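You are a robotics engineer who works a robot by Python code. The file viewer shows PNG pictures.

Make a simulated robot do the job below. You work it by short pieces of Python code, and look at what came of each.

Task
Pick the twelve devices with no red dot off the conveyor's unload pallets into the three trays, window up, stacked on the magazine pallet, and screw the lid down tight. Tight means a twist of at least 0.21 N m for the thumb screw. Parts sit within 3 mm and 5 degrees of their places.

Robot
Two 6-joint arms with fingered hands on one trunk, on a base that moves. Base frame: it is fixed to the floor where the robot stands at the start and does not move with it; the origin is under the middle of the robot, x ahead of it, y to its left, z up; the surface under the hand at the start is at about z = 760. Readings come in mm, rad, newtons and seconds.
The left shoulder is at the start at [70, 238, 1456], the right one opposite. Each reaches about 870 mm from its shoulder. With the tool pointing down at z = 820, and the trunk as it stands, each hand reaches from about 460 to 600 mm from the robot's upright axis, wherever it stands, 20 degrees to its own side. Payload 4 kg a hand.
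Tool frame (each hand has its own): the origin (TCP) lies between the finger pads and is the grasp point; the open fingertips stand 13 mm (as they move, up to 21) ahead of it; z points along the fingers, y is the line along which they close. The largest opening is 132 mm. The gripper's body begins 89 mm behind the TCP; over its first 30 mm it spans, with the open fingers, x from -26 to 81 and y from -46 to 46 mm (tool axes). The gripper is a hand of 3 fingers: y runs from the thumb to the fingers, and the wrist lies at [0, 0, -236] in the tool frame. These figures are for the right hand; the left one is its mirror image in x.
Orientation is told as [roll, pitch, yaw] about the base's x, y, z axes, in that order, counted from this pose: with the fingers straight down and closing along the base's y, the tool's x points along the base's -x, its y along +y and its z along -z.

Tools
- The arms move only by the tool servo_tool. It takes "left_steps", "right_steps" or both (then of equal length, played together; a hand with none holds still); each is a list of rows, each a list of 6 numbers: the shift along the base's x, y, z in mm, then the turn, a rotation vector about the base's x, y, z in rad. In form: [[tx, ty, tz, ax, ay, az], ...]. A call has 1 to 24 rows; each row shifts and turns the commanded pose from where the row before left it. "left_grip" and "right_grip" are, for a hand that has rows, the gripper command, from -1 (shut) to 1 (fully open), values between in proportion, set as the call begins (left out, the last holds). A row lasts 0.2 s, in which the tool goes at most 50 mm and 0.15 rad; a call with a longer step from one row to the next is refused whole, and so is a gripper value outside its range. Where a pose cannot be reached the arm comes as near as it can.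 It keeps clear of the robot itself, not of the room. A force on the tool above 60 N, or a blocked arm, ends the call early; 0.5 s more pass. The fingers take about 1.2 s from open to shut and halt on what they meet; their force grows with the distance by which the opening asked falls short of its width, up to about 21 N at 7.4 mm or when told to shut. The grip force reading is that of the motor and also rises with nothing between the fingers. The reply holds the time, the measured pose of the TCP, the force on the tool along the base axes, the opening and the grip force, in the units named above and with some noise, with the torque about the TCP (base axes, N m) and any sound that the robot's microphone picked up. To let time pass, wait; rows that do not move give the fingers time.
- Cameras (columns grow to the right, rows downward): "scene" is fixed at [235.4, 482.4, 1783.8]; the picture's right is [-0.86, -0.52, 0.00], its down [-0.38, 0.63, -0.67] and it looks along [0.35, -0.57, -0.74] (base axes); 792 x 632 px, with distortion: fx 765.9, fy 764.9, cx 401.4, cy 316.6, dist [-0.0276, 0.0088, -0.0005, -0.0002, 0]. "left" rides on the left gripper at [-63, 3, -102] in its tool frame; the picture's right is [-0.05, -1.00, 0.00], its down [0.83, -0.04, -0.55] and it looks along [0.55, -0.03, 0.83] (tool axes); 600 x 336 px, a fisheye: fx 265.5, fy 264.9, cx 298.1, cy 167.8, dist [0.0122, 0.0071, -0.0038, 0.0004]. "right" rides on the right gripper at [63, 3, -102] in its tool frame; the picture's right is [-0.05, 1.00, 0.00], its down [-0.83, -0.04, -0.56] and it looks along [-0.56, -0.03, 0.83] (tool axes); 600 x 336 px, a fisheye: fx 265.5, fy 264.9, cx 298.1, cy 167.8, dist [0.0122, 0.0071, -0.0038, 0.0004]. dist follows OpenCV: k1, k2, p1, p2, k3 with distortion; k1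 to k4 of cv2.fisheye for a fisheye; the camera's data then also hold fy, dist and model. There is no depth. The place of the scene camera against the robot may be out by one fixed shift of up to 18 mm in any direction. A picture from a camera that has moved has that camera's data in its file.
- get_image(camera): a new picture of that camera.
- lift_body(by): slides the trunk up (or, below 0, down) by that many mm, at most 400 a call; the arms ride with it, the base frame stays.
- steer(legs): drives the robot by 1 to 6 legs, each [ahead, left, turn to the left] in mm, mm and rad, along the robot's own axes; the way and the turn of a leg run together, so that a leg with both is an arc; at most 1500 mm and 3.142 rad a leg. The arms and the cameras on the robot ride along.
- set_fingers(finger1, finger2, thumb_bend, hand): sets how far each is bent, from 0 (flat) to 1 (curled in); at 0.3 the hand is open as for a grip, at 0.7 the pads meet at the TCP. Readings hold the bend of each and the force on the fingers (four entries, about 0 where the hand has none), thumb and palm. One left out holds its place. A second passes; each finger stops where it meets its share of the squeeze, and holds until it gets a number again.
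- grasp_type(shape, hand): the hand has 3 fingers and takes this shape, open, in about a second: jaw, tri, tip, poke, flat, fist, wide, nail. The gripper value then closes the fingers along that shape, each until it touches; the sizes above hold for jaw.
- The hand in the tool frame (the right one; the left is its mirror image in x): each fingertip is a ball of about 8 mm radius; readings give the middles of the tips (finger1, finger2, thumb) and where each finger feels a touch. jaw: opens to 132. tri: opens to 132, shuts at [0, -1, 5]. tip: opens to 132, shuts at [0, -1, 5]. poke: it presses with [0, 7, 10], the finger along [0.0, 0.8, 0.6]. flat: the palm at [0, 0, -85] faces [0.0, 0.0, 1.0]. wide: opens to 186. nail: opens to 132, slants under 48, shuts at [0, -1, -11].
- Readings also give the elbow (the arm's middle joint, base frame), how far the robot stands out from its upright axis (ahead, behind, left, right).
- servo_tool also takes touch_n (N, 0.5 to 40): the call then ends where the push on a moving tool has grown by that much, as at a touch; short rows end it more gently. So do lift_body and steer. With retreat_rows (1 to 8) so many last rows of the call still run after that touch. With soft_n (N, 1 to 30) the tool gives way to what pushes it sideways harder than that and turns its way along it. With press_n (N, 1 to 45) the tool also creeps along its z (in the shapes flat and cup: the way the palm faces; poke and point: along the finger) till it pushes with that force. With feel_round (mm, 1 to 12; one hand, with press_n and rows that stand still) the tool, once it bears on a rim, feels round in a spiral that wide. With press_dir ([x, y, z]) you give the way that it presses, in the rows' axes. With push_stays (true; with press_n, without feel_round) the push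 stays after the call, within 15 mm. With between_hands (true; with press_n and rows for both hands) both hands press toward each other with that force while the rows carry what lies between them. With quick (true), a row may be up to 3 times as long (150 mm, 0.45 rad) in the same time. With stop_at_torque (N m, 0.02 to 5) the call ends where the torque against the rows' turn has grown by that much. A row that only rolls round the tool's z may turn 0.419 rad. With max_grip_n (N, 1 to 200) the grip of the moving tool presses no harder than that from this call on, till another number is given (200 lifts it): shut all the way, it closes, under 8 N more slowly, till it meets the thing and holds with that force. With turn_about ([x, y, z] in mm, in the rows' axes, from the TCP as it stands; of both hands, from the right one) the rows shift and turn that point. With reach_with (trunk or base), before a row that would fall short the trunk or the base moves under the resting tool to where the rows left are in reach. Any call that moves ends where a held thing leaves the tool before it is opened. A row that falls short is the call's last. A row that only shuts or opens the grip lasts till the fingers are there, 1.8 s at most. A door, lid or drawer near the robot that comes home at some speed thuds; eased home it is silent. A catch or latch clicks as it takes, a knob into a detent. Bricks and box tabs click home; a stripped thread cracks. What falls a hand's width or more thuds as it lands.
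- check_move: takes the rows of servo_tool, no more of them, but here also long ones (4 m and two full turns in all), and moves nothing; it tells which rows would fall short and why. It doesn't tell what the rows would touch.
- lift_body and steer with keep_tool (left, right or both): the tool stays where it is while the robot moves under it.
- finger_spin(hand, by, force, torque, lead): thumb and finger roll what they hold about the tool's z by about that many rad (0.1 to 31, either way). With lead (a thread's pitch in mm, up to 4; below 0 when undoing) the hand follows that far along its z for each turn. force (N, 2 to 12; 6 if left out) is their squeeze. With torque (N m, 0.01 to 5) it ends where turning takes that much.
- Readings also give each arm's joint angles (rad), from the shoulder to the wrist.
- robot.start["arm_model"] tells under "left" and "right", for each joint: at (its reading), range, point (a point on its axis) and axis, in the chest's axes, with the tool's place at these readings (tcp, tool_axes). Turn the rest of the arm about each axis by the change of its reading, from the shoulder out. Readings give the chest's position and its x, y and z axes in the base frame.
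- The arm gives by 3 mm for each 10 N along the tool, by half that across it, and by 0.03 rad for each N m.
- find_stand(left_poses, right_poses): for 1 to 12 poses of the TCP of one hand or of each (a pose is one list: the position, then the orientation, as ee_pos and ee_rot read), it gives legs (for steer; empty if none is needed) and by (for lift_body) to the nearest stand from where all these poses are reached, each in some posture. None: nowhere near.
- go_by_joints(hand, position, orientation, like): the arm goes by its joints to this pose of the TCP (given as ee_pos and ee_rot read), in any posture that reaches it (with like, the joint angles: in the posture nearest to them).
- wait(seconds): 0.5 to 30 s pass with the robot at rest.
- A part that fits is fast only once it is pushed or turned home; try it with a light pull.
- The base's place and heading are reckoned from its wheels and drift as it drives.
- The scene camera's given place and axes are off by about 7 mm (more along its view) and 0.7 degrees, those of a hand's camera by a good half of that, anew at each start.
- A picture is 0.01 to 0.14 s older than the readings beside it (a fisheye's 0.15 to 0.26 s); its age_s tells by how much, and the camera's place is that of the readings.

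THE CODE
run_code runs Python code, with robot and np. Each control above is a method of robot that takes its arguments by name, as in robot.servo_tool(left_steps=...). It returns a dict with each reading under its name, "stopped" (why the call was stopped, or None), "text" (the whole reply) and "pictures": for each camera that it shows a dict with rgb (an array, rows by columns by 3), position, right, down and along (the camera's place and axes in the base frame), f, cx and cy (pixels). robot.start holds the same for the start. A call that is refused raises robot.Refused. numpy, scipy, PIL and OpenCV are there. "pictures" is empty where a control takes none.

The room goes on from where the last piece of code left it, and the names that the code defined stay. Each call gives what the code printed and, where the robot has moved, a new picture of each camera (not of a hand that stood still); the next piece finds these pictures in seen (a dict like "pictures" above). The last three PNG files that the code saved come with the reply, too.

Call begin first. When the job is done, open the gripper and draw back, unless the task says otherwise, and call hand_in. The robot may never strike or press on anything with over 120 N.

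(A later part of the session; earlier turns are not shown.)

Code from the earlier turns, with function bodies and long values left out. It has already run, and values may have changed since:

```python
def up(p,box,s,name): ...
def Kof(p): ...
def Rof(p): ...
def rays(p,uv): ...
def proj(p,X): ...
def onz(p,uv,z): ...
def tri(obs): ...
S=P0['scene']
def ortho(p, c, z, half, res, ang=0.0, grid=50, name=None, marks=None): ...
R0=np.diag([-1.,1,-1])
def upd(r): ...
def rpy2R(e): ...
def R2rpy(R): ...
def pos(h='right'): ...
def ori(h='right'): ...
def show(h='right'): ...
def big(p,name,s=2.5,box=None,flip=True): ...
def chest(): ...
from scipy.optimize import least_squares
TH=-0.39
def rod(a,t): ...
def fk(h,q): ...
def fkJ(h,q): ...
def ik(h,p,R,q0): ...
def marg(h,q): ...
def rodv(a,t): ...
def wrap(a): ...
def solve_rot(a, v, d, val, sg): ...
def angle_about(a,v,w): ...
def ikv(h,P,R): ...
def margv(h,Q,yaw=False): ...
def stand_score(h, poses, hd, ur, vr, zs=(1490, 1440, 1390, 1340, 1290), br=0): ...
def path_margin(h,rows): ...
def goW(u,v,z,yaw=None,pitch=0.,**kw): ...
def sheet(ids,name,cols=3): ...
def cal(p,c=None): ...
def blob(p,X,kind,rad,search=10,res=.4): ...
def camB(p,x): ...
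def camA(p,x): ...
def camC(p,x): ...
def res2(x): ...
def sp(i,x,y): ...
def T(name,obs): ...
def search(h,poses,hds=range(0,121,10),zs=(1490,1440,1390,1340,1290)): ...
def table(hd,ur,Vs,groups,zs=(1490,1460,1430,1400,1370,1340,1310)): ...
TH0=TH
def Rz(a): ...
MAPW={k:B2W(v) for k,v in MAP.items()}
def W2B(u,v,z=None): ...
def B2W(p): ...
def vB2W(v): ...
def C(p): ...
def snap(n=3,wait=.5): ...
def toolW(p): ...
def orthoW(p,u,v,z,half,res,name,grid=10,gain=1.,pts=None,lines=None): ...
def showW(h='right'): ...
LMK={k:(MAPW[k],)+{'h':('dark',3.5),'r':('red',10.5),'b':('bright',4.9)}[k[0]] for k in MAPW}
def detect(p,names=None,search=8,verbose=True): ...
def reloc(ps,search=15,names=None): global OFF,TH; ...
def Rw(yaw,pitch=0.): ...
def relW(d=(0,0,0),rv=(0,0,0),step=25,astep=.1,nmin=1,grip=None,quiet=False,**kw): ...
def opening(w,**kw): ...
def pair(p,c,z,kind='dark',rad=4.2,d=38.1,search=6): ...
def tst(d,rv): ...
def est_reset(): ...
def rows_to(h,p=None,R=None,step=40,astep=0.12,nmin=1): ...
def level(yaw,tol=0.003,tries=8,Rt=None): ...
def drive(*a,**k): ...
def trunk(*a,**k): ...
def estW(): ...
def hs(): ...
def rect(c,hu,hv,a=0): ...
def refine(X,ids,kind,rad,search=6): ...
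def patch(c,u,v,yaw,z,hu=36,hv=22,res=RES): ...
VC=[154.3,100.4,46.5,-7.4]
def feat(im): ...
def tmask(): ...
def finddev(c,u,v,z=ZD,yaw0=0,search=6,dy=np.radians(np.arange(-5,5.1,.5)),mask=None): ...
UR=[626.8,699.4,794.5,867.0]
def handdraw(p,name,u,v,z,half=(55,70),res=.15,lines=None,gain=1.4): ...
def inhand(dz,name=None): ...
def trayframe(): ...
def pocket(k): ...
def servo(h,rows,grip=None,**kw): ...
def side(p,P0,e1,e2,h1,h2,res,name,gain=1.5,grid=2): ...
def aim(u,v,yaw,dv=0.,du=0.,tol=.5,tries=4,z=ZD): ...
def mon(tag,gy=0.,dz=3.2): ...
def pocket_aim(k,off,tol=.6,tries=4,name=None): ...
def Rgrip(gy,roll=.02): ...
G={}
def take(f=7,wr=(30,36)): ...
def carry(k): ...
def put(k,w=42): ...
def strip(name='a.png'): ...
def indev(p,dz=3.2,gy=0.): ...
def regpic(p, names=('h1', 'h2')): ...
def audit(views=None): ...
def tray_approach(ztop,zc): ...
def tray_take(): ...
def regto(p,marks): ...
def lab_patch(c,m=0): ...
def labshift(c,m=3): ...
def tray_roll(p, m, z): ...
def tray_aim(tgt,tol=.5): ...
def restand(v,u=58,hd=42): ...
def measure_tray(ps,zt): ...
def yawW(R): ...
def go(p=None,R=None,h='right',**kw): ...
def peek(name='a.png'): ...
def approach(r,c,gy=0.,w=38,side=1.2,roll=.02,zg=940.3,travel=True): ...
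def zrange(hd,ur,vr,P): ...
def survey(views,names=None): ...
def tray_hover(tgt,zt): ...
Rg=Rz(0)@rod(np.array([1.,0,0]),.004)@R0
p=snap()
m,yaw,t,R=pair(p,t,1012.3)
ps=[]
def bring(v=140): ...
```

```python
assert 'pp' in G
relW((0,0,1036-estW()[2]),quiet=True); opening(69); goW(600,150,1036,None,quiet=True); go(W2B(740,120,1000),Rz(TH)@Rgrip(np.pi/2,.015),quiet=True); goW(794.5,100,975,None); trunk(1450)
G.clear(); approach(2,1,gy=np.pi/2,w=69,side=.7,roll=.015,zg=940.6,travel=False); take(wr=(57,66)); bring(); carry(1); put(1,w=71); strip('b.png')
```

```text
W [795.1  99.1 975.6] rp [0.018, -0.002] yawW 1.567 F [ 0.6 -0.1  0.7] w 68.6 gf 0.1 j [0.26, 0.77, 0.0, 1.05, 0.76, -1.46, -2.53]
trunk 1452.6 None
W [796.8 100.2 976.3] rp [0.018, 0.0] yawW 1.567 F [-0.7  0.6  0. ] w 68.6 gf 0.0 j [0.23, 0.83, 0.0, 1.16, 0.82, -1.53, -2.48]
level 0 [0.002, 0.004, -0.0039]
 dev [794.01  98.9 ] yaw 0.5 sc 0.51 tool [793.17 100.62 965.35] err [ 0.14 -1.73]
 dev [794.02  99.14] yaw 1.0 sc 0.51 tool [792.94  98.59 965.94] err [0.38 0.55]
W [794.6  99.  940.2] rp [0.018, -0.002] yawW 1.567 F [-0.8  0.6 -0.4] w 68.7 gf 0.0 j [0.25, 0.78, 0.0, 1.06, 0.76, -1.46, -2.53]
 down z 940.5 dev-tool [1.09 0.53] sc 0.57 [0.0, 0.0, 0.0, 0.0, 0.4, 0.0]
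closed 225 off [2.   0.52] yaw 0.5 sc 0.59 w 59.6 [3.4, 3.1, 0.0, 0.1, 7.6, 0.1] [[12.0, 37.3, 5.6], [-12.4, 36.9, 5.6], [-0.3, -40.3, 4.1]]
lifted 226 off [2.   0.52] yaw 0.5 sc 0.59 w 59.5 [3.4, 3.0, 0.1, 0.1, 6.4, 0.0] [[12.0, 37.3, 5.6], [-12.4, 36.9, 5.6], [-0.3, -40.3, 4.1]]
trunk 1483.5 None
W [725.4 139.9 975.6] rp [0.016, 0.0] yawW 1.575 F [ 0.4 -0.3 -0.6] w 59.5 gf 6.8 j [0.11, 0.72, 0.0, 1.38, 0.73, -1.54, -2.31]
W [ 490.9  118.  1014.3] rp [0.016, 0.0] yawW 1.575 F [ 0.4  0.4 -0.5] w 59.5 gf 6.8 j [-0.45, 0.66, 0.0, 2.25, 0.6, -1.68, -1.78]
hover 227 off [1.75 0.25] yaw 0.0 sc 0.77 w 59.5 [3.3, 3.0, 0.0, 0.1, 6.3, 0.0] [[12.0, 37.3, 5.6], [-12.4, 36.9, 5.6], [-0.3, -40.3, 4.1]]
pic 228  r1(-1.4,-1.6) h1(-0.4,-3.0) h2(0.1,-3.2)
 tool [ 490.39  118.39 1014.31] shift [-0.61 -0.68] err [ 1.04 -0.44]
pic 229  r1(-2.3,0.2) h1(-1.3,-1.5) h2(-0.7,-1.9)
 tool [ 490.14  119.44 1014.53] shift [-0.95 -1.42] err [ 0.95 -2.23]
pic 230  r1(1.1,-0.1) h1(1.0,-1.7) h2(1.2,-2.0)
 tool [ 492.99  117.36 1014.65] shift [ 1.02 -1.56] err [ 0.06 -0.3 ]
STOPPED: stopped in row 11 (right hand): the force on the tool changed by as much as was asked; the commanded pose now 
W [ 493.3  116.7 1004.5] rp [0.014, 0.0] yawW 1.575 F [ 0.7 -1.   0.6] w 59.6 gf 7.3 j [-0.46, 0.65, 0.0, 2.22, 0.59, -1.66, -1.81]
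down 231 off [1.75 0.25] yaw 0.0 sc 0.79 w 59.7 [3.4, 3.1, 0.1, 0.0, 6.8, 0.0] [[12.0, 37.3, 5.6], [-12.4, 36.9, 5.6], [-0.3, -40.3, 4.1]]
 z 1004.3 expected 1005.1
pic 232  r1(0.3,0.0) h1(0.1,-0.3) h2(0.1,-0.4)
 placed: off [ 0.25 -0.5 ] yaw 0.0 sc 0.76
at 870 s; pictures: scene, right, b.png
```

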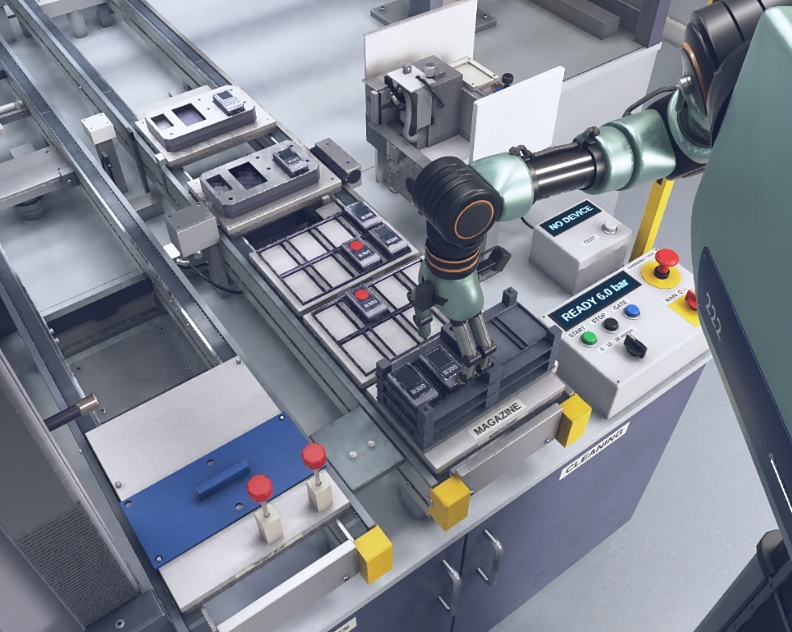

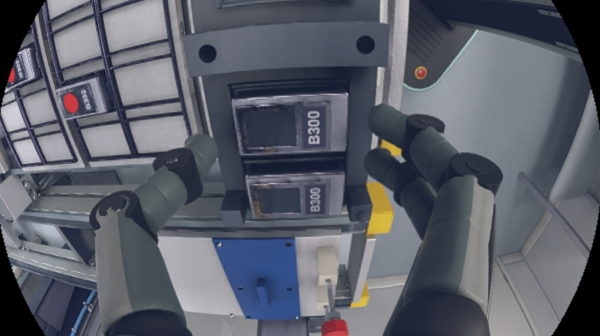

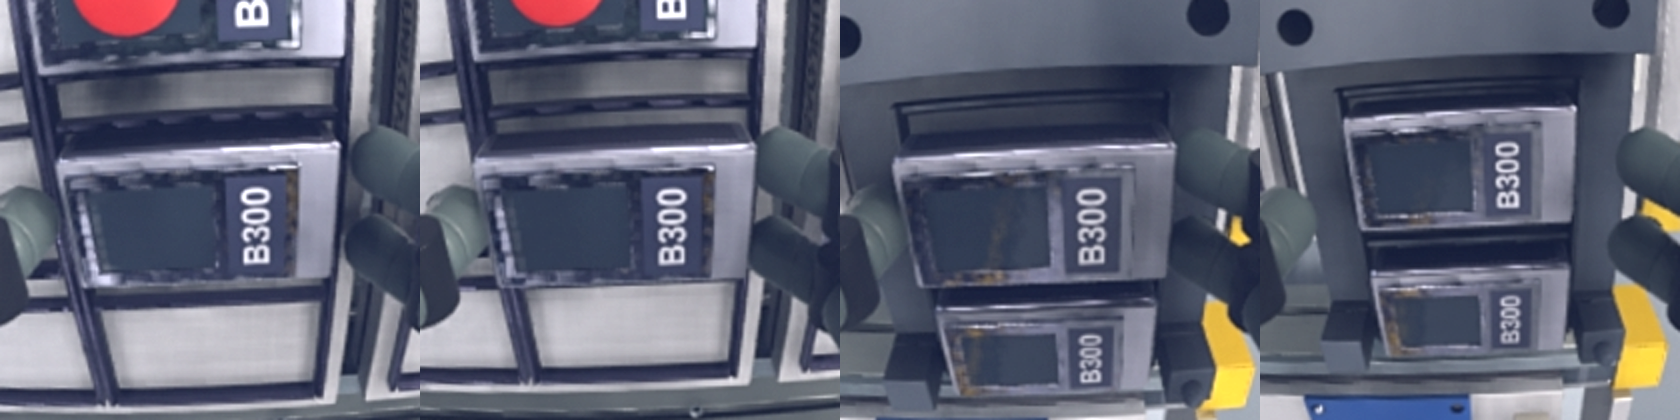

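```python
S_=dict(S); R_=Rz(TH0)
S_['position']=S['position']@R_
for k in('right','down','along'): S_[k]=S[k]@R_
# fit the scene camera to the map
sc_pts=[((362,294),MAPW['r1']),((355.6,245.3),MAPW['r2']),((449.3,365),MAPW['h1']),((484.5,400.6),MAPW['h2']),((372,443),MAPW['b1']),((353,454),MAPW['b2']),((260,486),(460,402.1,1030.6)),((314,454),(460.2,332.5,1030.6)),((210.7,462.7),(591,415.8,929)),((157,366),(713,415.3,1002.5))]
s_=least_squares(lambda x:np.r_[np.concatenate([proj(camB(S_,x),X)-uv for uv,X in sc_pts]),x[:3]/30],np.zeros(6)); SW=camB(S_,s_.x); print(s_.x,np.sqrt(np.mean(s_.fun**2)))
b=onz(SW,(485,270),760)[0]; print('post base',b)
for z in (900,1000,1050,1100,1150): print(z,proj(SW,[b[0],b[1],z]),onz(SW,[(472,101),(563,68),(470,175)],z).round().tolist())
print('yellow post',onz(SW,(637,258),760),onz(SW,(715,10),1300),onz(SW,(715,10),1400))
def elbowW(hd,ur,vr,P,zc):
    a=np.radians(hd); c,s=np.cos(a),np.sin(a); du,dv=P[0]-ur,P[1]-vr
    Q=ikv('right',np.array([[c*du+s*dv-4,-s*du+c*dv,P[2]-zc]]),R0)[:,0]; m=margv('right',Q); q=Q[m.argmax()]; e=fk('right',q)[2][3]
    return np.round([ur+c*e[0]-s*e[1],vr+s*e[0]+c*e[1],zc+e[2]]).tolist(),round(float(m.max()),2)
for hd,vr in((48,-5),(45,20)):
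    for P,zc in [((867,-7,940),1340),((867,-7,975),1340),((794,-7,940),1440),((780,0,990),1340),((725,10,974),1340),((725,10,974),1485),((494,-21,1040),1485),((494,28,1040),1485),((516,67,1032),1485)]: print(hd,P,zc,elbowW(hd,60,vr,P,zc))
```

```text
[ 7.58 21.05  7.83 15.51  1.34  0.56] 0.7327650172920163
post base [ 780.16 -224.6   760.  ]
900 [491.31 212.59] [[1084.0, -436.0, 900.0], [1069.0, -689.0, 900.0], [888.0, -266.0, 900.0]]
1000 [496.4  166.04] [[961.0, -324.0, 1000.0], [948.0, -548.0, 1000.0], [787.0, -173.0, 1000.0]]
1050 [499.17 140.76] [[899.0, -267.0, 1050.0], [887.0, -477.0, 1050.0], [737.0, -126.0, 1050.0]]
1100 [502.08 113.99] [[838.0, -211.0, 1100.0], [827.0, -406.0, 1100.0], [687.0, -80.0, 1100.0]]
1150 [505.17  85.59] [[776.0, -155.0, 1150.0], [766.0, -335.0, 1150.0], [637.0, -34.0, 1150.0]]
yellow post [[ 630.48 -484.53  760.  ]] [[ 574.6  -399.16 1300.  ]] [[ 455.36 -197.62 1400.  ]]
48 (867, -7, 940) 1340 ([563.0, -107.0, 1183.0], 0.2)
48 (867, -7, 975) 1340 ([566.0, -113.0, 1188.0], 0.28)
48 (794, -7, 940) 1440 ([511.0, -151.0, 1216.0], 0.48)
48 (780, 0, 990) 1340 ([533.0, -191.0, 1153.0], 0.14)
48 (725, 10, 974) 1340 ([513.0, -221.0, 1142.0], 0.16)
48 (725, 10, 974) 1485 ([472.0, -186.0, 1235.0], 0.44)
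48 (494, -21, 1040) 1485 ([407.0, -329.0, 1280.0], 0.2)
48 (494, 28, 1040) 1485 ([348.0, -247.0, 1199.0], 0.1)
48 (516, 67, 1032) 1485 ([341.0, -186.0, 1177.0], 0.05)
45 (867, -7, 940) 1340 ([559.0, -93.0, 1186.0], 0.16)
45 (867, -7, 975) 1340 ([561.0, -100.0, 1191.0], 0.25)
45 (794, -7, 940) 1440 ([504.0, -137.0, 1216.0], 0.46)
45 (780, 0, 990) 1340 ([523.0, -176.0, 1148.0], 0.12)
45 (725, 10, 974) 1340 ([501.0, -207.0, 1135.0], 0.13)
45 (725, 10, 974) 1485 ([462.0, -172.0, 1232.0], 0.43)
45 (494, -21, 1040) 1485 ([395.0, -326.0, 1287.0], 0.2)
45 (494, 28, 1040) 1485 ([335.0, -240.0, 1201.0], 0.11)
45 (516, 67, 1032) 1485 ([328.0, -176.0, 1177.0], 0.05)
at 870 s; pictures: none, as the robot has not moved
```

```python
relW((0,0,1036-estW()[2]),quiet=True); goW(620,170,1036,0,quiet=True); drive(58,-5,np.radians(48))
ps=survey([(570,40,1.3),(540,20,0.3),(600,30,-1.4)])
upd(robot.grasp_type(shape='jaw',hand='right')); opening(39)
goW(640,20,1034,0,quiet=True); goW(790,0,985,0); trunk(1345)
def bring(v=10):
    relW((0,0,974-estW()[2]),step=8,quiet=True); goW(760,v,974,None,step=14,quiet=True); trunk(1488); goW(620,v,990,None,step=14,quiet=True)
G.clear(); goW(UR[3],VC[3]-1.5,975,None); approach(3,3,w=39,side=.6,travel=False); take(); bring(-5); carry(3); put(3); strip('a.png')
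```

```text
base [57.88 -5.84] 48.122389223179866 None
W [ 623.6   20.3 1034.3] rp [0.0, 0.004] yawW -0.127 F [-0.   0.1 -0.6] w 70.9 gf 0.0 j [-0.06, 0.71, 0.0, 1.88, 0.72, -1.75, -0.4]
  (pose off by [-0.47  5.08  1.1 ] [-0. -0. -0.] )
pic 233  r1(-1.0,1.0) b1(1.2,7.0) b2(-0.2,10.7) h1(-1.1,0.3) h2(-0.7,-0.1)
pic 234  r1(-1.6,0.6) r2(-1.5,0.6) b1(4.2,-2.5) b2(-2.5,1.2) h1(-2.0,-0.1) h2(-2.8,-1.0)
pic 235  r1(-1.9,1.2) r2(-2.4,2.6) h1(-1.0,0.2) h2(-0.3,-0.3)
reloc [-1.27  0.54 -0.45  3.25] rms 1.83 15
W [791.7  -0.7 985.7] rp [0.001, 0.004] yawW -0.003 F [-0.9 -0.5  0.9] w 39.9 gf 0.0 j [0.4, 0.64, 0.0, 1.04, 0.59, -1.53, -1.04]
trunk 1348.2 None
W [790.3  -1.5 984.4] rp [-0.002, -0.001] yawW -0.002 F [-0.2 -0.1  0. ] w 39.9 gf 0.1 j [0.43, 0.81, 0.0, 1.35, 0.75, -1.84, -0.9]
W [867.7  -7.9 974.4] rp [0.003, 0.006] yawW -0.001 F [-0.5 -0.1  0.6] w 39.9 gf 0.1 j [0.78, 0.71, 0.0, 0.8, 0.49, -1.7, -1.21]
level 2 [-0.002, -0.002, -0.0024]
 dev [867.5  -9.9] yaw 0.0 sc 0.79 tool [867.17  -7.3  966.6 ] err [ 0.33 -2.  ]
 dev [866.97 -10.4 ] yaw -0.5 sc 0.78 tool [867.39  -9.04 966.37] err [-0.42 -0.76]
 dev [867.47 -11.15] yaw -0.5 sc 0.77 tool [866.8  -10.57 966.9 ] err [0.67 0.02]
 dev [866.72 -10.9 ] yaw -0.5 sc 0.76 tool [866.67 -10.23 966.8 ] err [ 0.05 -0.06]
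W [866.3 -10.1 940.2] rp [0.018, 0.0] yawW -0.002 F [1.1 0.  0.3] w 39.9 gf 0.0 j [0.76, 0.7, 0.0, 0.74, 0.5, -1.61, -1.23]
 down z 940.0 dev-tool [-0.26 -0.85] sc 0.82 [0.0, 0.0, 0.0, 0.0, 0.0, 0.0]
closed 241 off [-0.01 -1.  ] yaw -0.5 sc 0.84 w 32.4 [4.1, 3.9, 0.0, 0.1, 6.1, 0.1] [[12.0, 23.3, 4.6], [-11.9, 24.2, 4.3], [0.5, -25.3, 3.9]]
lifted 242 off [-0.26 -0.75] yaw -0.5 sc 0.84 w 32.1 [3.3, 3.2, 0.0, 0.1, 6.3, 0.0] [[12.0, 23.3, 4.6], [-11.9, 24.2, 4.3], [0.5, -25.3, 3.9]]
trunk 1485.5 None
W [759.1  -5.2 972.1] rp [0.022, -0.004] yawW -0.003 F [ 0.2 -0.2 -0.7] w 32.1 gf 7.6 j [0.24, 0.67, 0.0, 1.21, 0.66, -1.51, -0.96]
W [ 493.8  -19.6 1015.1] rp [0.022, -0.005] yawW -0.003 F [ 0.  -0.5 -1.2] w 32.1 gf 6.5 j [-0.52, 0.78, 0.0, 2.26, 0.66, -1.56, -0.27]
hover 243 off [ 0.   -0.75] yaw 0.0 sc 0.65 w 32.1 [3.1, 3.2, 0.1, 0.0, 6.3, 0.0] [[12.0, 23.3, 4.6], [-11.9, 24.2, 4.3], [0.5, -25.3, 3.9]]
pic 244  r2(0.3,-0.4) h2(0.1,0.1)
 tool [ 493.94  -19.65 1016.08] shift [0.12 0.01] err [-0.03 -0.72]
pic 245  r2(0.3,-0.3) h2(0.1,0.1)
 tool [ 493.97  -19.59 1016.08] shift [0.12 0.03] err [-0.06 -0.76]
pic 246  r2(1.0,-0.5) h2(0.4,0.0)
 tool [ 494.32  -21.04 1015.69] shift [ 0.33 -0.02] err [-0.2   0.65]
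pic 247  r2(0.8,-0.6) h2(0.4,-0.0)
 tool [ 494.31  -20.72 1015.89] shift [ 0.32 -0.07] err [-0.2   0.27]
STOPPED: stopped in row 11 (right hand): the force on the tool changed by as much as was asked; the commanded pose now 
W [ 493.6  -21.3 1005.4] rp [0.022, -0.004] yawW -0.003 F [-0.3  0.3 -0.6] w 32.1 gf 6.3 j [-0.52, 0.74, 0.0, 2.24, 0.63, -1.55, -0.31]
down 248 off [ 0.   -0.75] yaw 0.0 sc 0.68 w 32.1 [3.2, 3.2, 0.0, 0.0, 6.3, 0.0] [[12.0, 23.3, 4.6], [-11.9, 24.2, 4.3], [0.5, -25.3, 3.9]]
 z 1005.6 expected 1004.6
pic 249  r1(0.9,-2.6) r2(0.7,-0.6) h2(0.4,0.4)
 placed: off [ 0.75 -0.26] yaw -0.5 sc 0.60
at 936 s; pictures: scene, right, left, a.png
```

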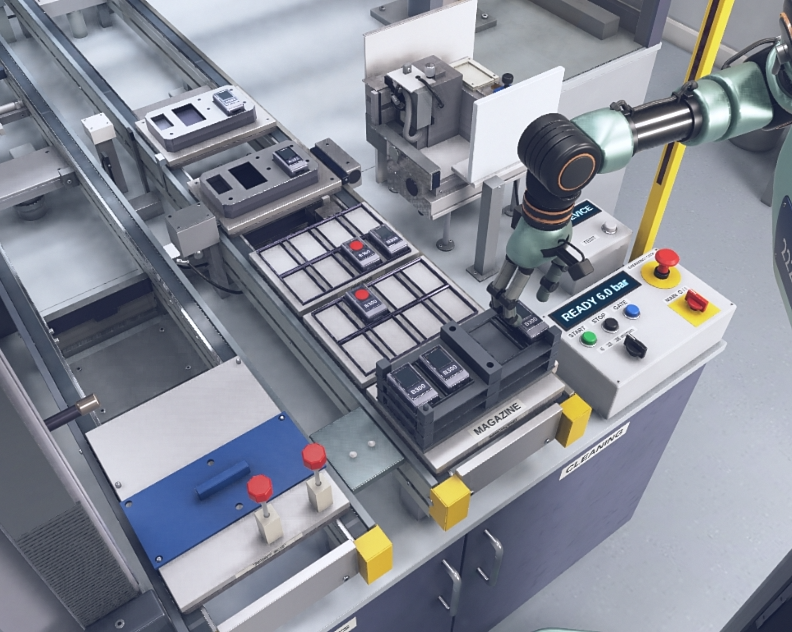

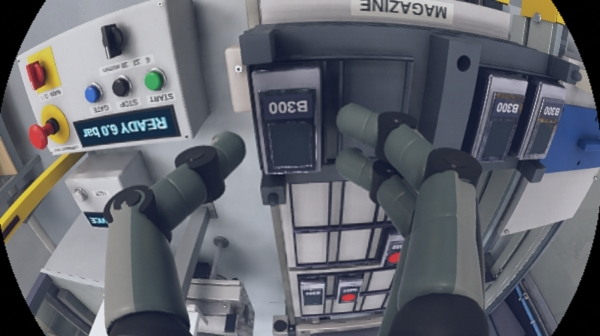

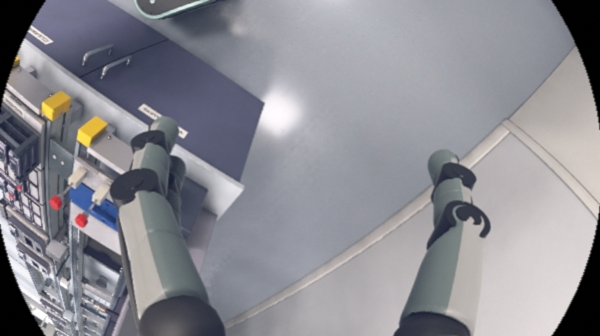

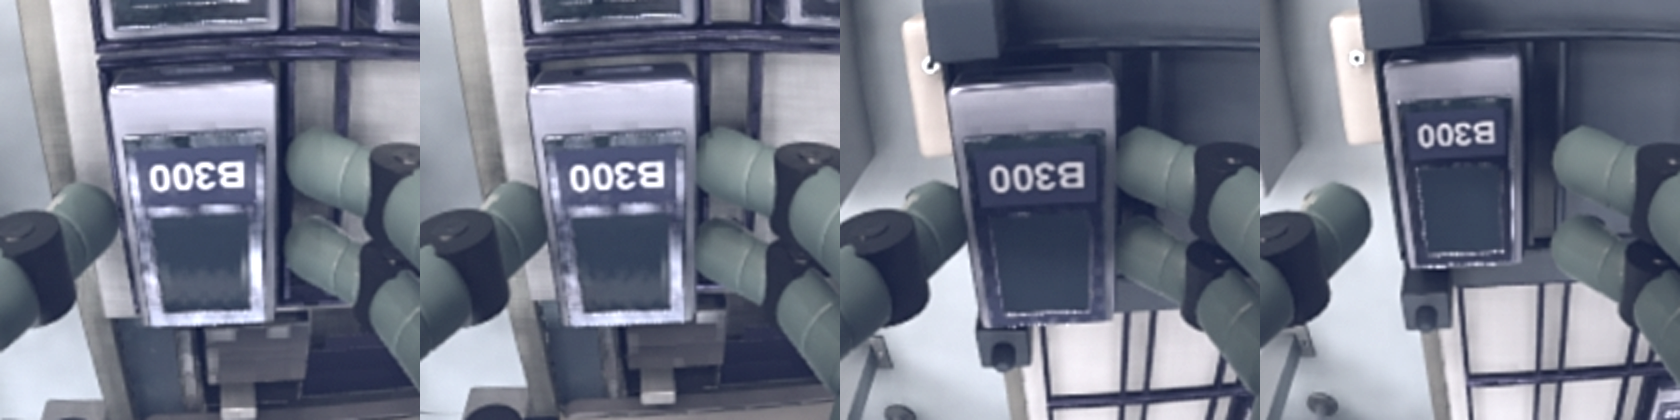

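```python
relW((0,0,1036-estW()[2]),quiet=True); opening(69); goW(600,-10,1036,None,quiet=True); go(W2B(740,-5,1000),Rz(TH)@Rgrip(-np.pi/2,.015),quiet=True); goW(794.5,-8,975,None); trunk(1440)
G.clear(); approach(2,3,gy=-np.pi/2,w=69,side=.5,roll=.015,zg=940.6,travel=False); take(wr=(57,66)); bring(-5); carry(2); put(2,w=71); strip('b.png')
```

```text
W [795.1  -7.3 973.9] rp [0.012, 0.005] yawW -1.566 F [0.1 0.6 0.2] w 68.7 gf 0.1 j [0.39, 0.65, 0.0, 1.01, 0.59, -1.48, 0.5]
trunk 1441.5 None
W [794.3  -8.5 974.3] rp [0.014, 0.003] yawW -1.566 F [-0.2 -0.1  0.2] w 68.7 gf 0.1 j [0.37, 0.7, 0.0, 1.15, 0.64, -1.59, 0.56]
level 0 [0.003, 0.001, 0.0044]
 dev [793.75  -9.9 ] yaw 0.0 sc 0.91 tool [794.88  -7.43 966.98] err [-0.63 -2.47]
 dev [793.   -9.4] yaw 0.0 sc 0.90 tool [794.03  -9.26 966.99] err [-0.53 -0.14]
W [795.5 -10.  939.1] rp [0.015, 0.0] yawW -1.571 F [ 0.9 -0.3 -0.3] w 68.7 gf 0.1 j [0.38, 0.66, 0.0, 1.04, 0.6, -1.5, 0.52]
 down z 939.9 dev-tool [-1.83  0.02] sc 0.91 [0.0, 0.0, 0.1, 0.1, 0.1, 0.0]
closed 253 off [-1.25  0.24] yaw 0.5 sc 0.92 w 60.0 [4.4, 4.1, 0.1, 0.0, 5.3, 0.0] [[11.4, 36.8, 4.5], [-11.3, 37.1, 4.0], [-0.7, -41.1, 3.9]]
lifted 254 off [-2.25  0.  ] yaw 0.0 sc 0.92 w 59.9 [3.1, 3.1, 0.0, 0.1, 6.2, 0.1] [[12.6, 35.0, 5.3], [-12.2, 36.0, 4.9], [-0.2, -40.6, 3.7]]
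Traceback (most recent call last):
  File "code74", line 3, in <module>
    G.clear(); approach(2,3,gy=-np.pi/2,w=69,side=.5,roll=.015,zg=940.6,travel=False); take(wr=(57,66)); bring(-5); carry(2); put(2,w=71); strip('b.png')
                                                                                       ~~~~^^^^^^^^^^^^
  File "code50", line 32, in take
    if np.abs(a[:2]-b[:2]).max()>.9 or not wr[0]<ST['right_width']<wr[1]: raise RuntimeError('grip doubtful')
                                                                          ^^^^^^^^^^^^^^^^^^^^^^^^^^^^^^^^^^^
RuntimeError: grip doubtful
at 953 s; pictures: scene, right, left
```

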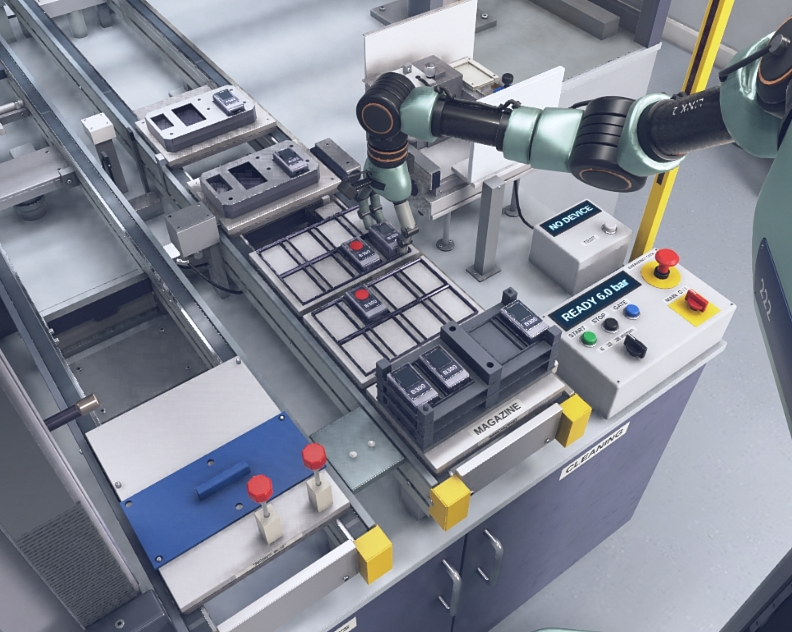

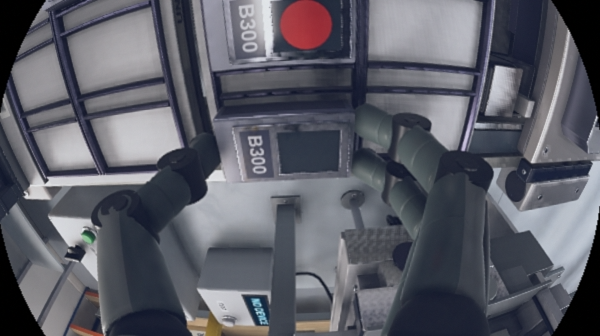

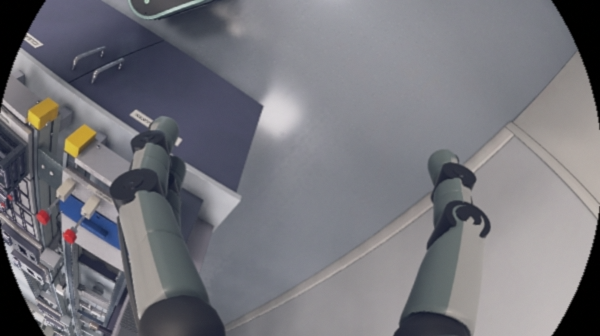

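```python
assert 'pp' in G
ps=audit([(510,50,-1.57),(505,66,0),(520,90,1.57),(540,70,-3.0)])
goW(550,70,1034,-1.4,quiet=True); pk=peek('b.png')
```

```text
Traceback (most recent call last):
  File "code75", line 2, in <module>
    assert 'pp' in G
           ^^^^^^^^^
AssertionError
at 953 s; pictures: none, as the robot has not moved
```

```python
upd(robot.wait(seconds=5)); p1=mon('5 s',G['gy'],G['dz']); x=indev(p1,G['dz'])[1]
assert np.abs(x[:2]-G['off']).max()<.55
G.update(off=x[:2],dyaw=x[2]); bring(-5); carry(2); put(2,w=73); strip('b.png')
```

```text
5 s 255 off [-2.25  0.  ] yaw 0.0 sc 0.92 w 59.9 [3.1, 3.0, 0.0, 0.1, 6.1, 0.0] [[12.6, 35.0, 5.3], [-12.2, 36.0, 4.9], [-0.2, -40.6, 3.7]]
trunk 1484.7 None
W [759.8  -4.6 973.3] rp [0.013, 0.0] yawW -1.573 F [-0.2  1.1 -0.2] w 59.9 gf 7.0 j [0.25, 0.66, 0.0, 1.21, 0.62, -1.52, 0.62]
W [ 496.9   29.2 1014.3] rp [0.014, 0.0] yawW -1.573 F [ 0.4 -0.6  0.1] w 59.8 gf 7.3 j [-0.31, 0.4, 0.0, 2.19, 0.38, -1.83, 1.07]
hover 256 off [-2.25  0.25] yaw 0.0 sc 0.90 w 59.8 [3.0, 3.1, 0.1, 0.0, 6.2, 0.0] [[12.6, 35.0, 5.3], [-12.2, 36.0, 4.9], [-0.2, -40.6, 3.7]]
pic 257  r1(0.7,0.3) r2(1.0,-0.2) h1(0.1,0.5) h2(-0.4,0.6)
 tool [ 497.1    29.83 1015.12] shift [-0.05  0.45] err [-1.12 -0.75]
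pic 258  r1(-0.7,-0.3) r2(-1.3,-0.2) h1(-0.2,-0.0) h2(-0.0,-0.1)
 tool [ 496.17   28.64 1014.4 ] shift [-0.2  -0.07] err [-0.34 -0.08]
STOPPED: stopped in row 11 (right hand): the force on the tool changed by as much as was asked; the commanded pose now 
W [ 494.9   29.2 1004.3] rp [0.014, 0.0] yawW -1.573 F [-0.3  0.6 -0.3] w 59.6 gf 6.4 j [-0.32, 0.39, 0.0, 2.17, 0.37, -1.8, 1.05]
down 259 off [-2.5   0.25] yaw 0.0 sc 0.91 w 59.6 [2.6, 3.5, 0.1, 0.0, 6.3, 0.0] [[12.6, 35.0, 5.3], [-12.2, 36.0, 4.9], [-0.2, -40.6, 3.7]]
 z 1004.9 expected 1004.5
pic 260  r1(0.6,0.4) r2(0.3,0.1) h1(0.3,0.6) h2(0.4,0.7)
 placed: off [0.25 0.5 ] yaw 0.0 sc 0.88
at 979 s; pictures: scene, right, left, b.png
```

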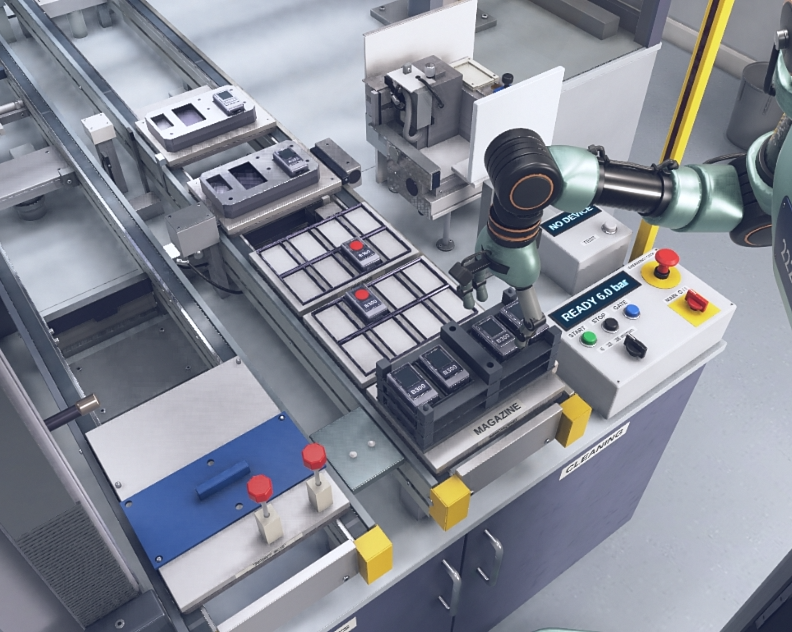

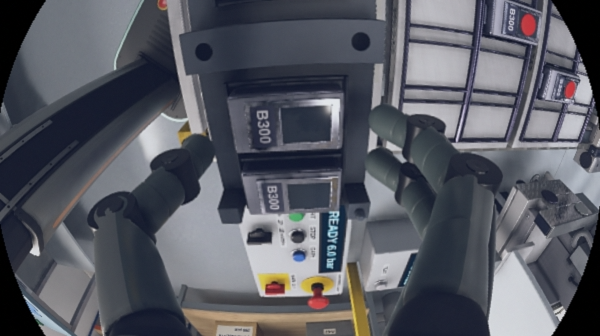

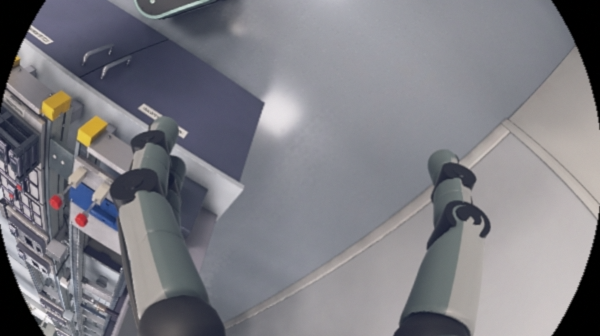

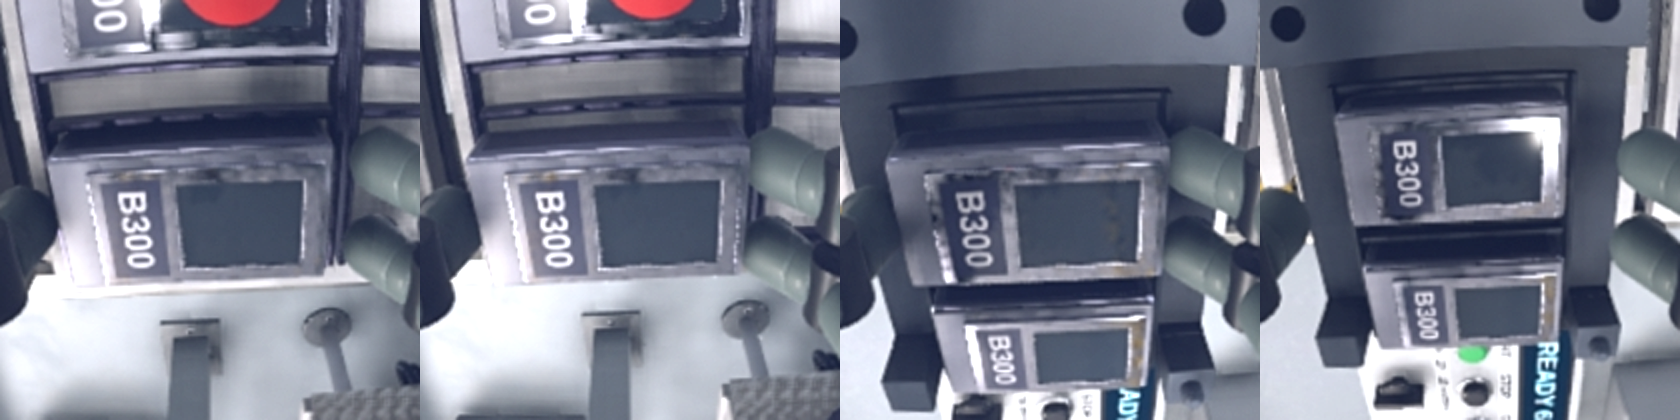

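```python
ps=audit([(510,50,-1.57),(505,66,0),(520,90,1.57),(540,70,-3.0)])
goW(550,70,1034,-1.4,quiet=True); pk=peek('b.png')
lid=[[(553,415,940),(553,415,965),(620,380,965)],[(640,250,1000),(620,100,1045),(494,74,1045),(494,74,1022)]]
scrA=[[(460,332,1025),(460,332,1080)],[(460,402,1025),(460,402,1080)]]
scrB=[[(456,74,1030),(456,74,1130)],[(532,74,1030),(532,74,1130)],[(500,200,1130)]]
for n,g in dict(lid=lid,scr=scrA+scrB,scrB=scrB[:2]).items():
    print(n); search('right',g,range(0,71,10),zs=(1485,1440,1400))
```

```text
pocket 0 off [-0.05  0.95] top below bar 2.8 yaws [-0.5 -1.  -1. ] res [0.2 0.1 0.1]
pocket 1 off [ 0.16 -0.2 ] top below bar 2.7 yaws [ 0.  -1.  -0.5] res [0.2 0.4 0.2]
pocket 2 off [ 0.02 -0.4 ] top below bar 3.0 yaws [-0.5  0.  -0.5] res [0.1 0.3 0.1]
pocket 3 off [ 0.18 -0.89] top below bar 3.0 yaws [0. 0. 0.] res [0.2 0.2 0.2]
[ 455.96   75.   1138.57]
[ 533.61   73.51 1136.87]
lid
0 umax 145 best 0.29 u 55 v 620
10 umax 111 best 0.33 u -9 v 540
20 umax 86 best 0.31 u -34 v 420
30 umax 69 best 0.29 u -51 v 300
40 umax 62 best 0.30 u -28 v 180
50 umax 64 best 0.29 u 4 v 80
60 umax 76 best 0.30 u 16 v 0
70 umax 98 best 0.23 u 68 v -80
scr
0 umax 145 best 0.15 u 85 v 780
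10 umax 111 best 0.08 u -159 v 480
20 umax 86 best 0.11 u -199 v 440
30 umax 69 best 0.12 u -216 v 420
40 umax 62 best 0.10 u -223 v 260
50 umax 64 best 0.09 u -221 v 100
60 umax 76 best 0.00 u -134 v -40
70 umax 98 best -0.06 u -37 v -140
scrB
0 umax 145 best 0.22 u 25 v 680
10 umax 111 best 0.24 u -54 v 600
20 umax 86 best 0.24 u -139 v 500
30 umax 69 best 0.25 u -201 v 380
40 umax 62 best 0.24 u -223 v 240
50 umax 64 best 0.26 u -116 v 60
60 umax 76 best 0.30 u -59 v -40
70 umax 98 best 0.31 u -82 v -140
at 1006 s; pictures: scene, right, a.png, b.png
```

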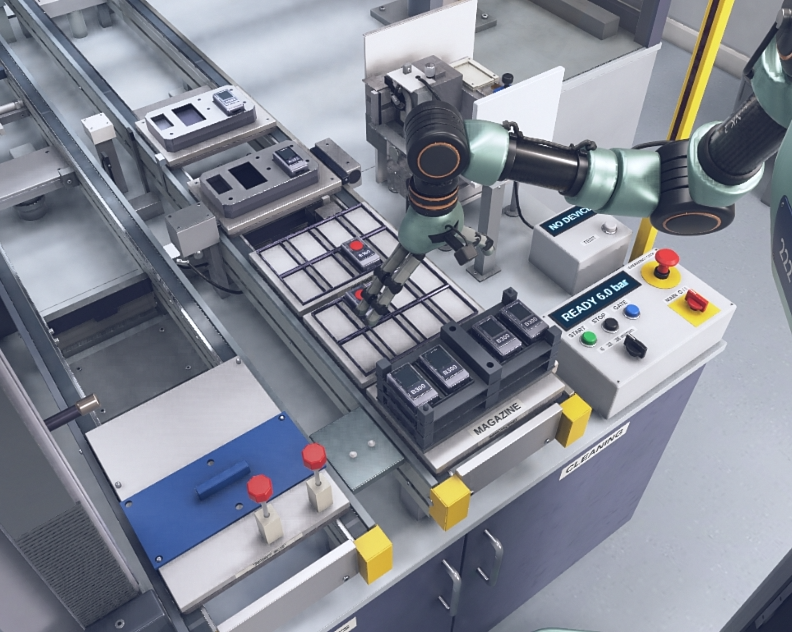

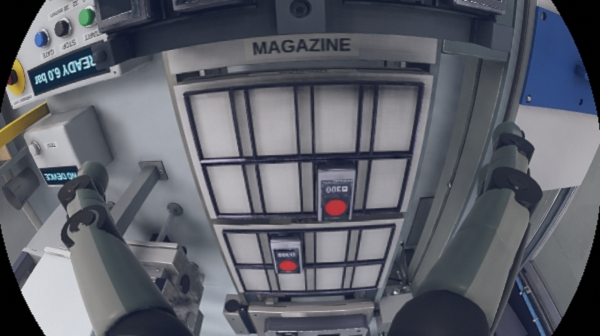

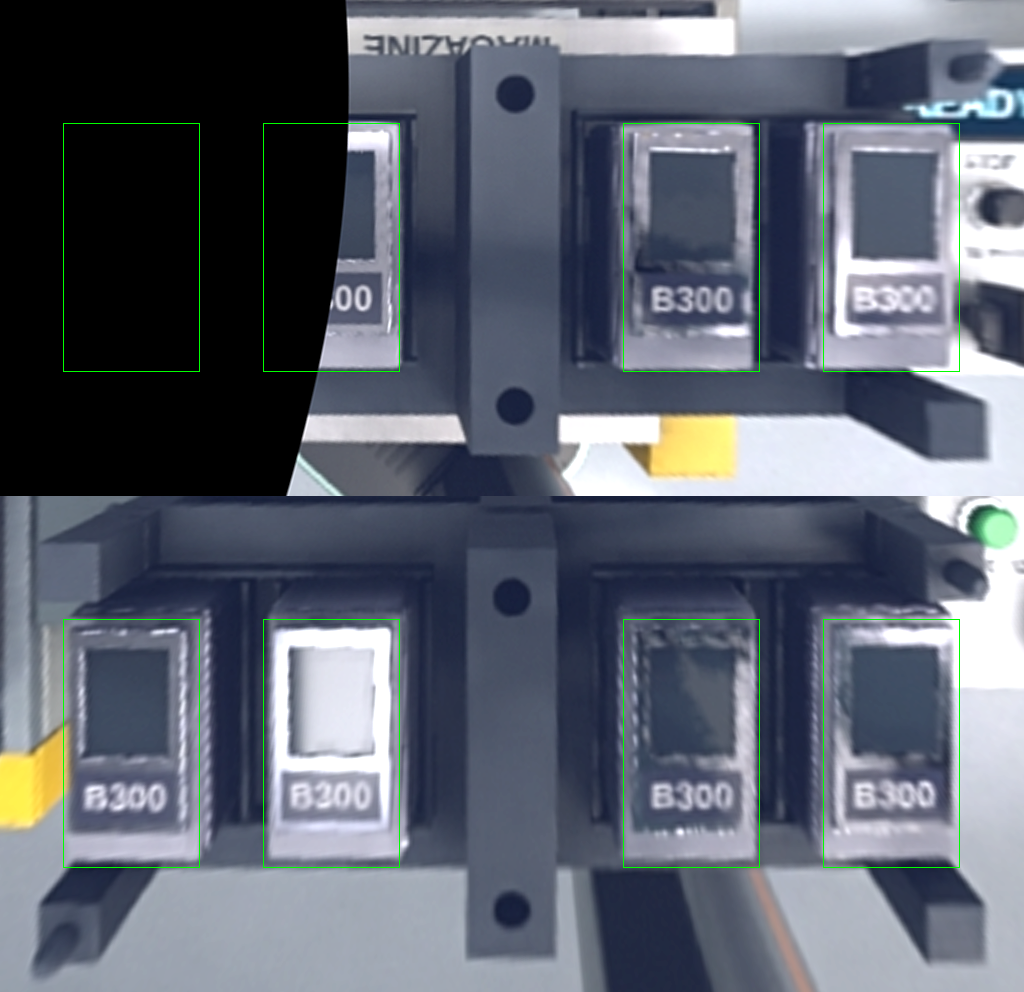

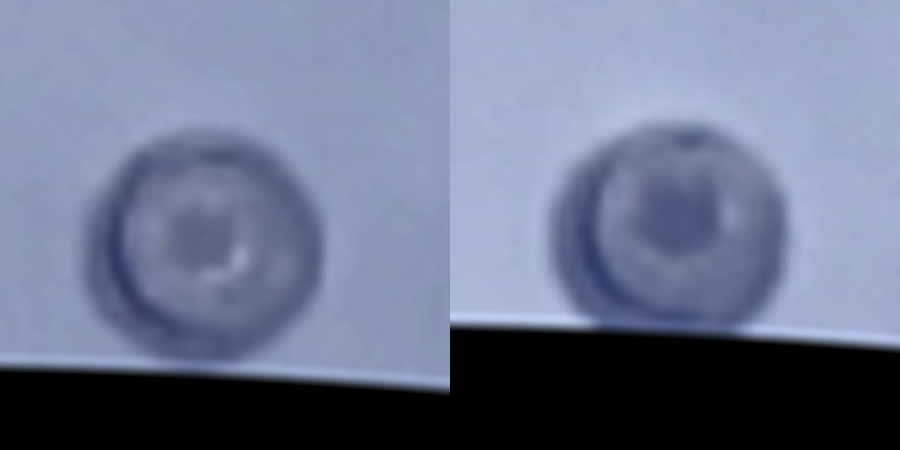

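```python
goW(660,60,1045,0); drive(5,80,np.radians(50))
ps=survey([(590,130,0.),(560,120,-1.4),(570,110,-2.6)],names=('r1','r2','h1','h2'))
goW(600,140,1035,-1.0,quiet=True); goW(620,200,1030,0.6,quiet=True)
upd(robot.grasp_type(shape='jaw',hand='right')); opening(34)
goW(610,330,1020,np.pi/2); pa=snap(); goW(575,400,1000,None); goW(553,415.5,975,None); pb=snap()
orthoW(C(pb),553,440,928.5,(70,110),.17,'a.png',gain=1.4); orthoW(C(pa),553,440,928.5,(70,110),.17,'b.png',gain=1.4);
```

```text
W [ 661.6   58.1 1044.6] rp [-0.001, 0.0] yawW -0.006 F [-0.2  0.1  0.9] w 186.1 gf 0.0 j [0.14, 0.58, 0.0, 1.72, 0.6, -1.83, -0.65]
base [ 4.7  86.68] 49.31154134368436 None
W [ 603.6  166.3 1046.1] rp [-0.003, -0.001] yawW 0.030 F [-0.4 -0.9  0.1] w 186.1 gf 0.1 j [0.14, 0.58, 0.0, 1.72, 0.6, -1.83, -0.65]
pic 267  r1(0.6,-2.0) r2(0.3,-2.6) h1(-0.1,-1.2)
pic 268  r1(0.2,-1.9) h1(0.1,-1.9) h2(-0.0,-1.9)
pic 269  h1(0.3,-0.8) h2(0.4,-0.8)
reloc [ 0.2  -1.53  0.11 -3.54] rms 0.37 8
W [ 608.7  329.7 1020.3] rp [0.004, 0.006] yawW 1.572 F [ 0.4 -0.8 -0.3] w 34.8 gf 0.1 j [0.55, 0.14, 0.0, 1.19, 0.12, -1.75, -2.32]
W [ 575.3  400.3 1000.6] rp [0.002, 0.007] yawW 1.569 F [ 1.1  0.  -0.6] w 34.8 gf 0.0 j [0.67, -0.01, 0.0, 0.95, -0.01, -1.62, -2.26]
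W [554.  416.5 976.2] rp [0.002, 0.007] yawW 1.569 F [ 0.1  0.7 -0.3] w 34.8 gf 0.1 j [0.68, -0.06, 0.0, 0.86, -0.04, -1.54, -2.23]
at 1033 s; pictures: scene, right, left, a.png, b.png
```

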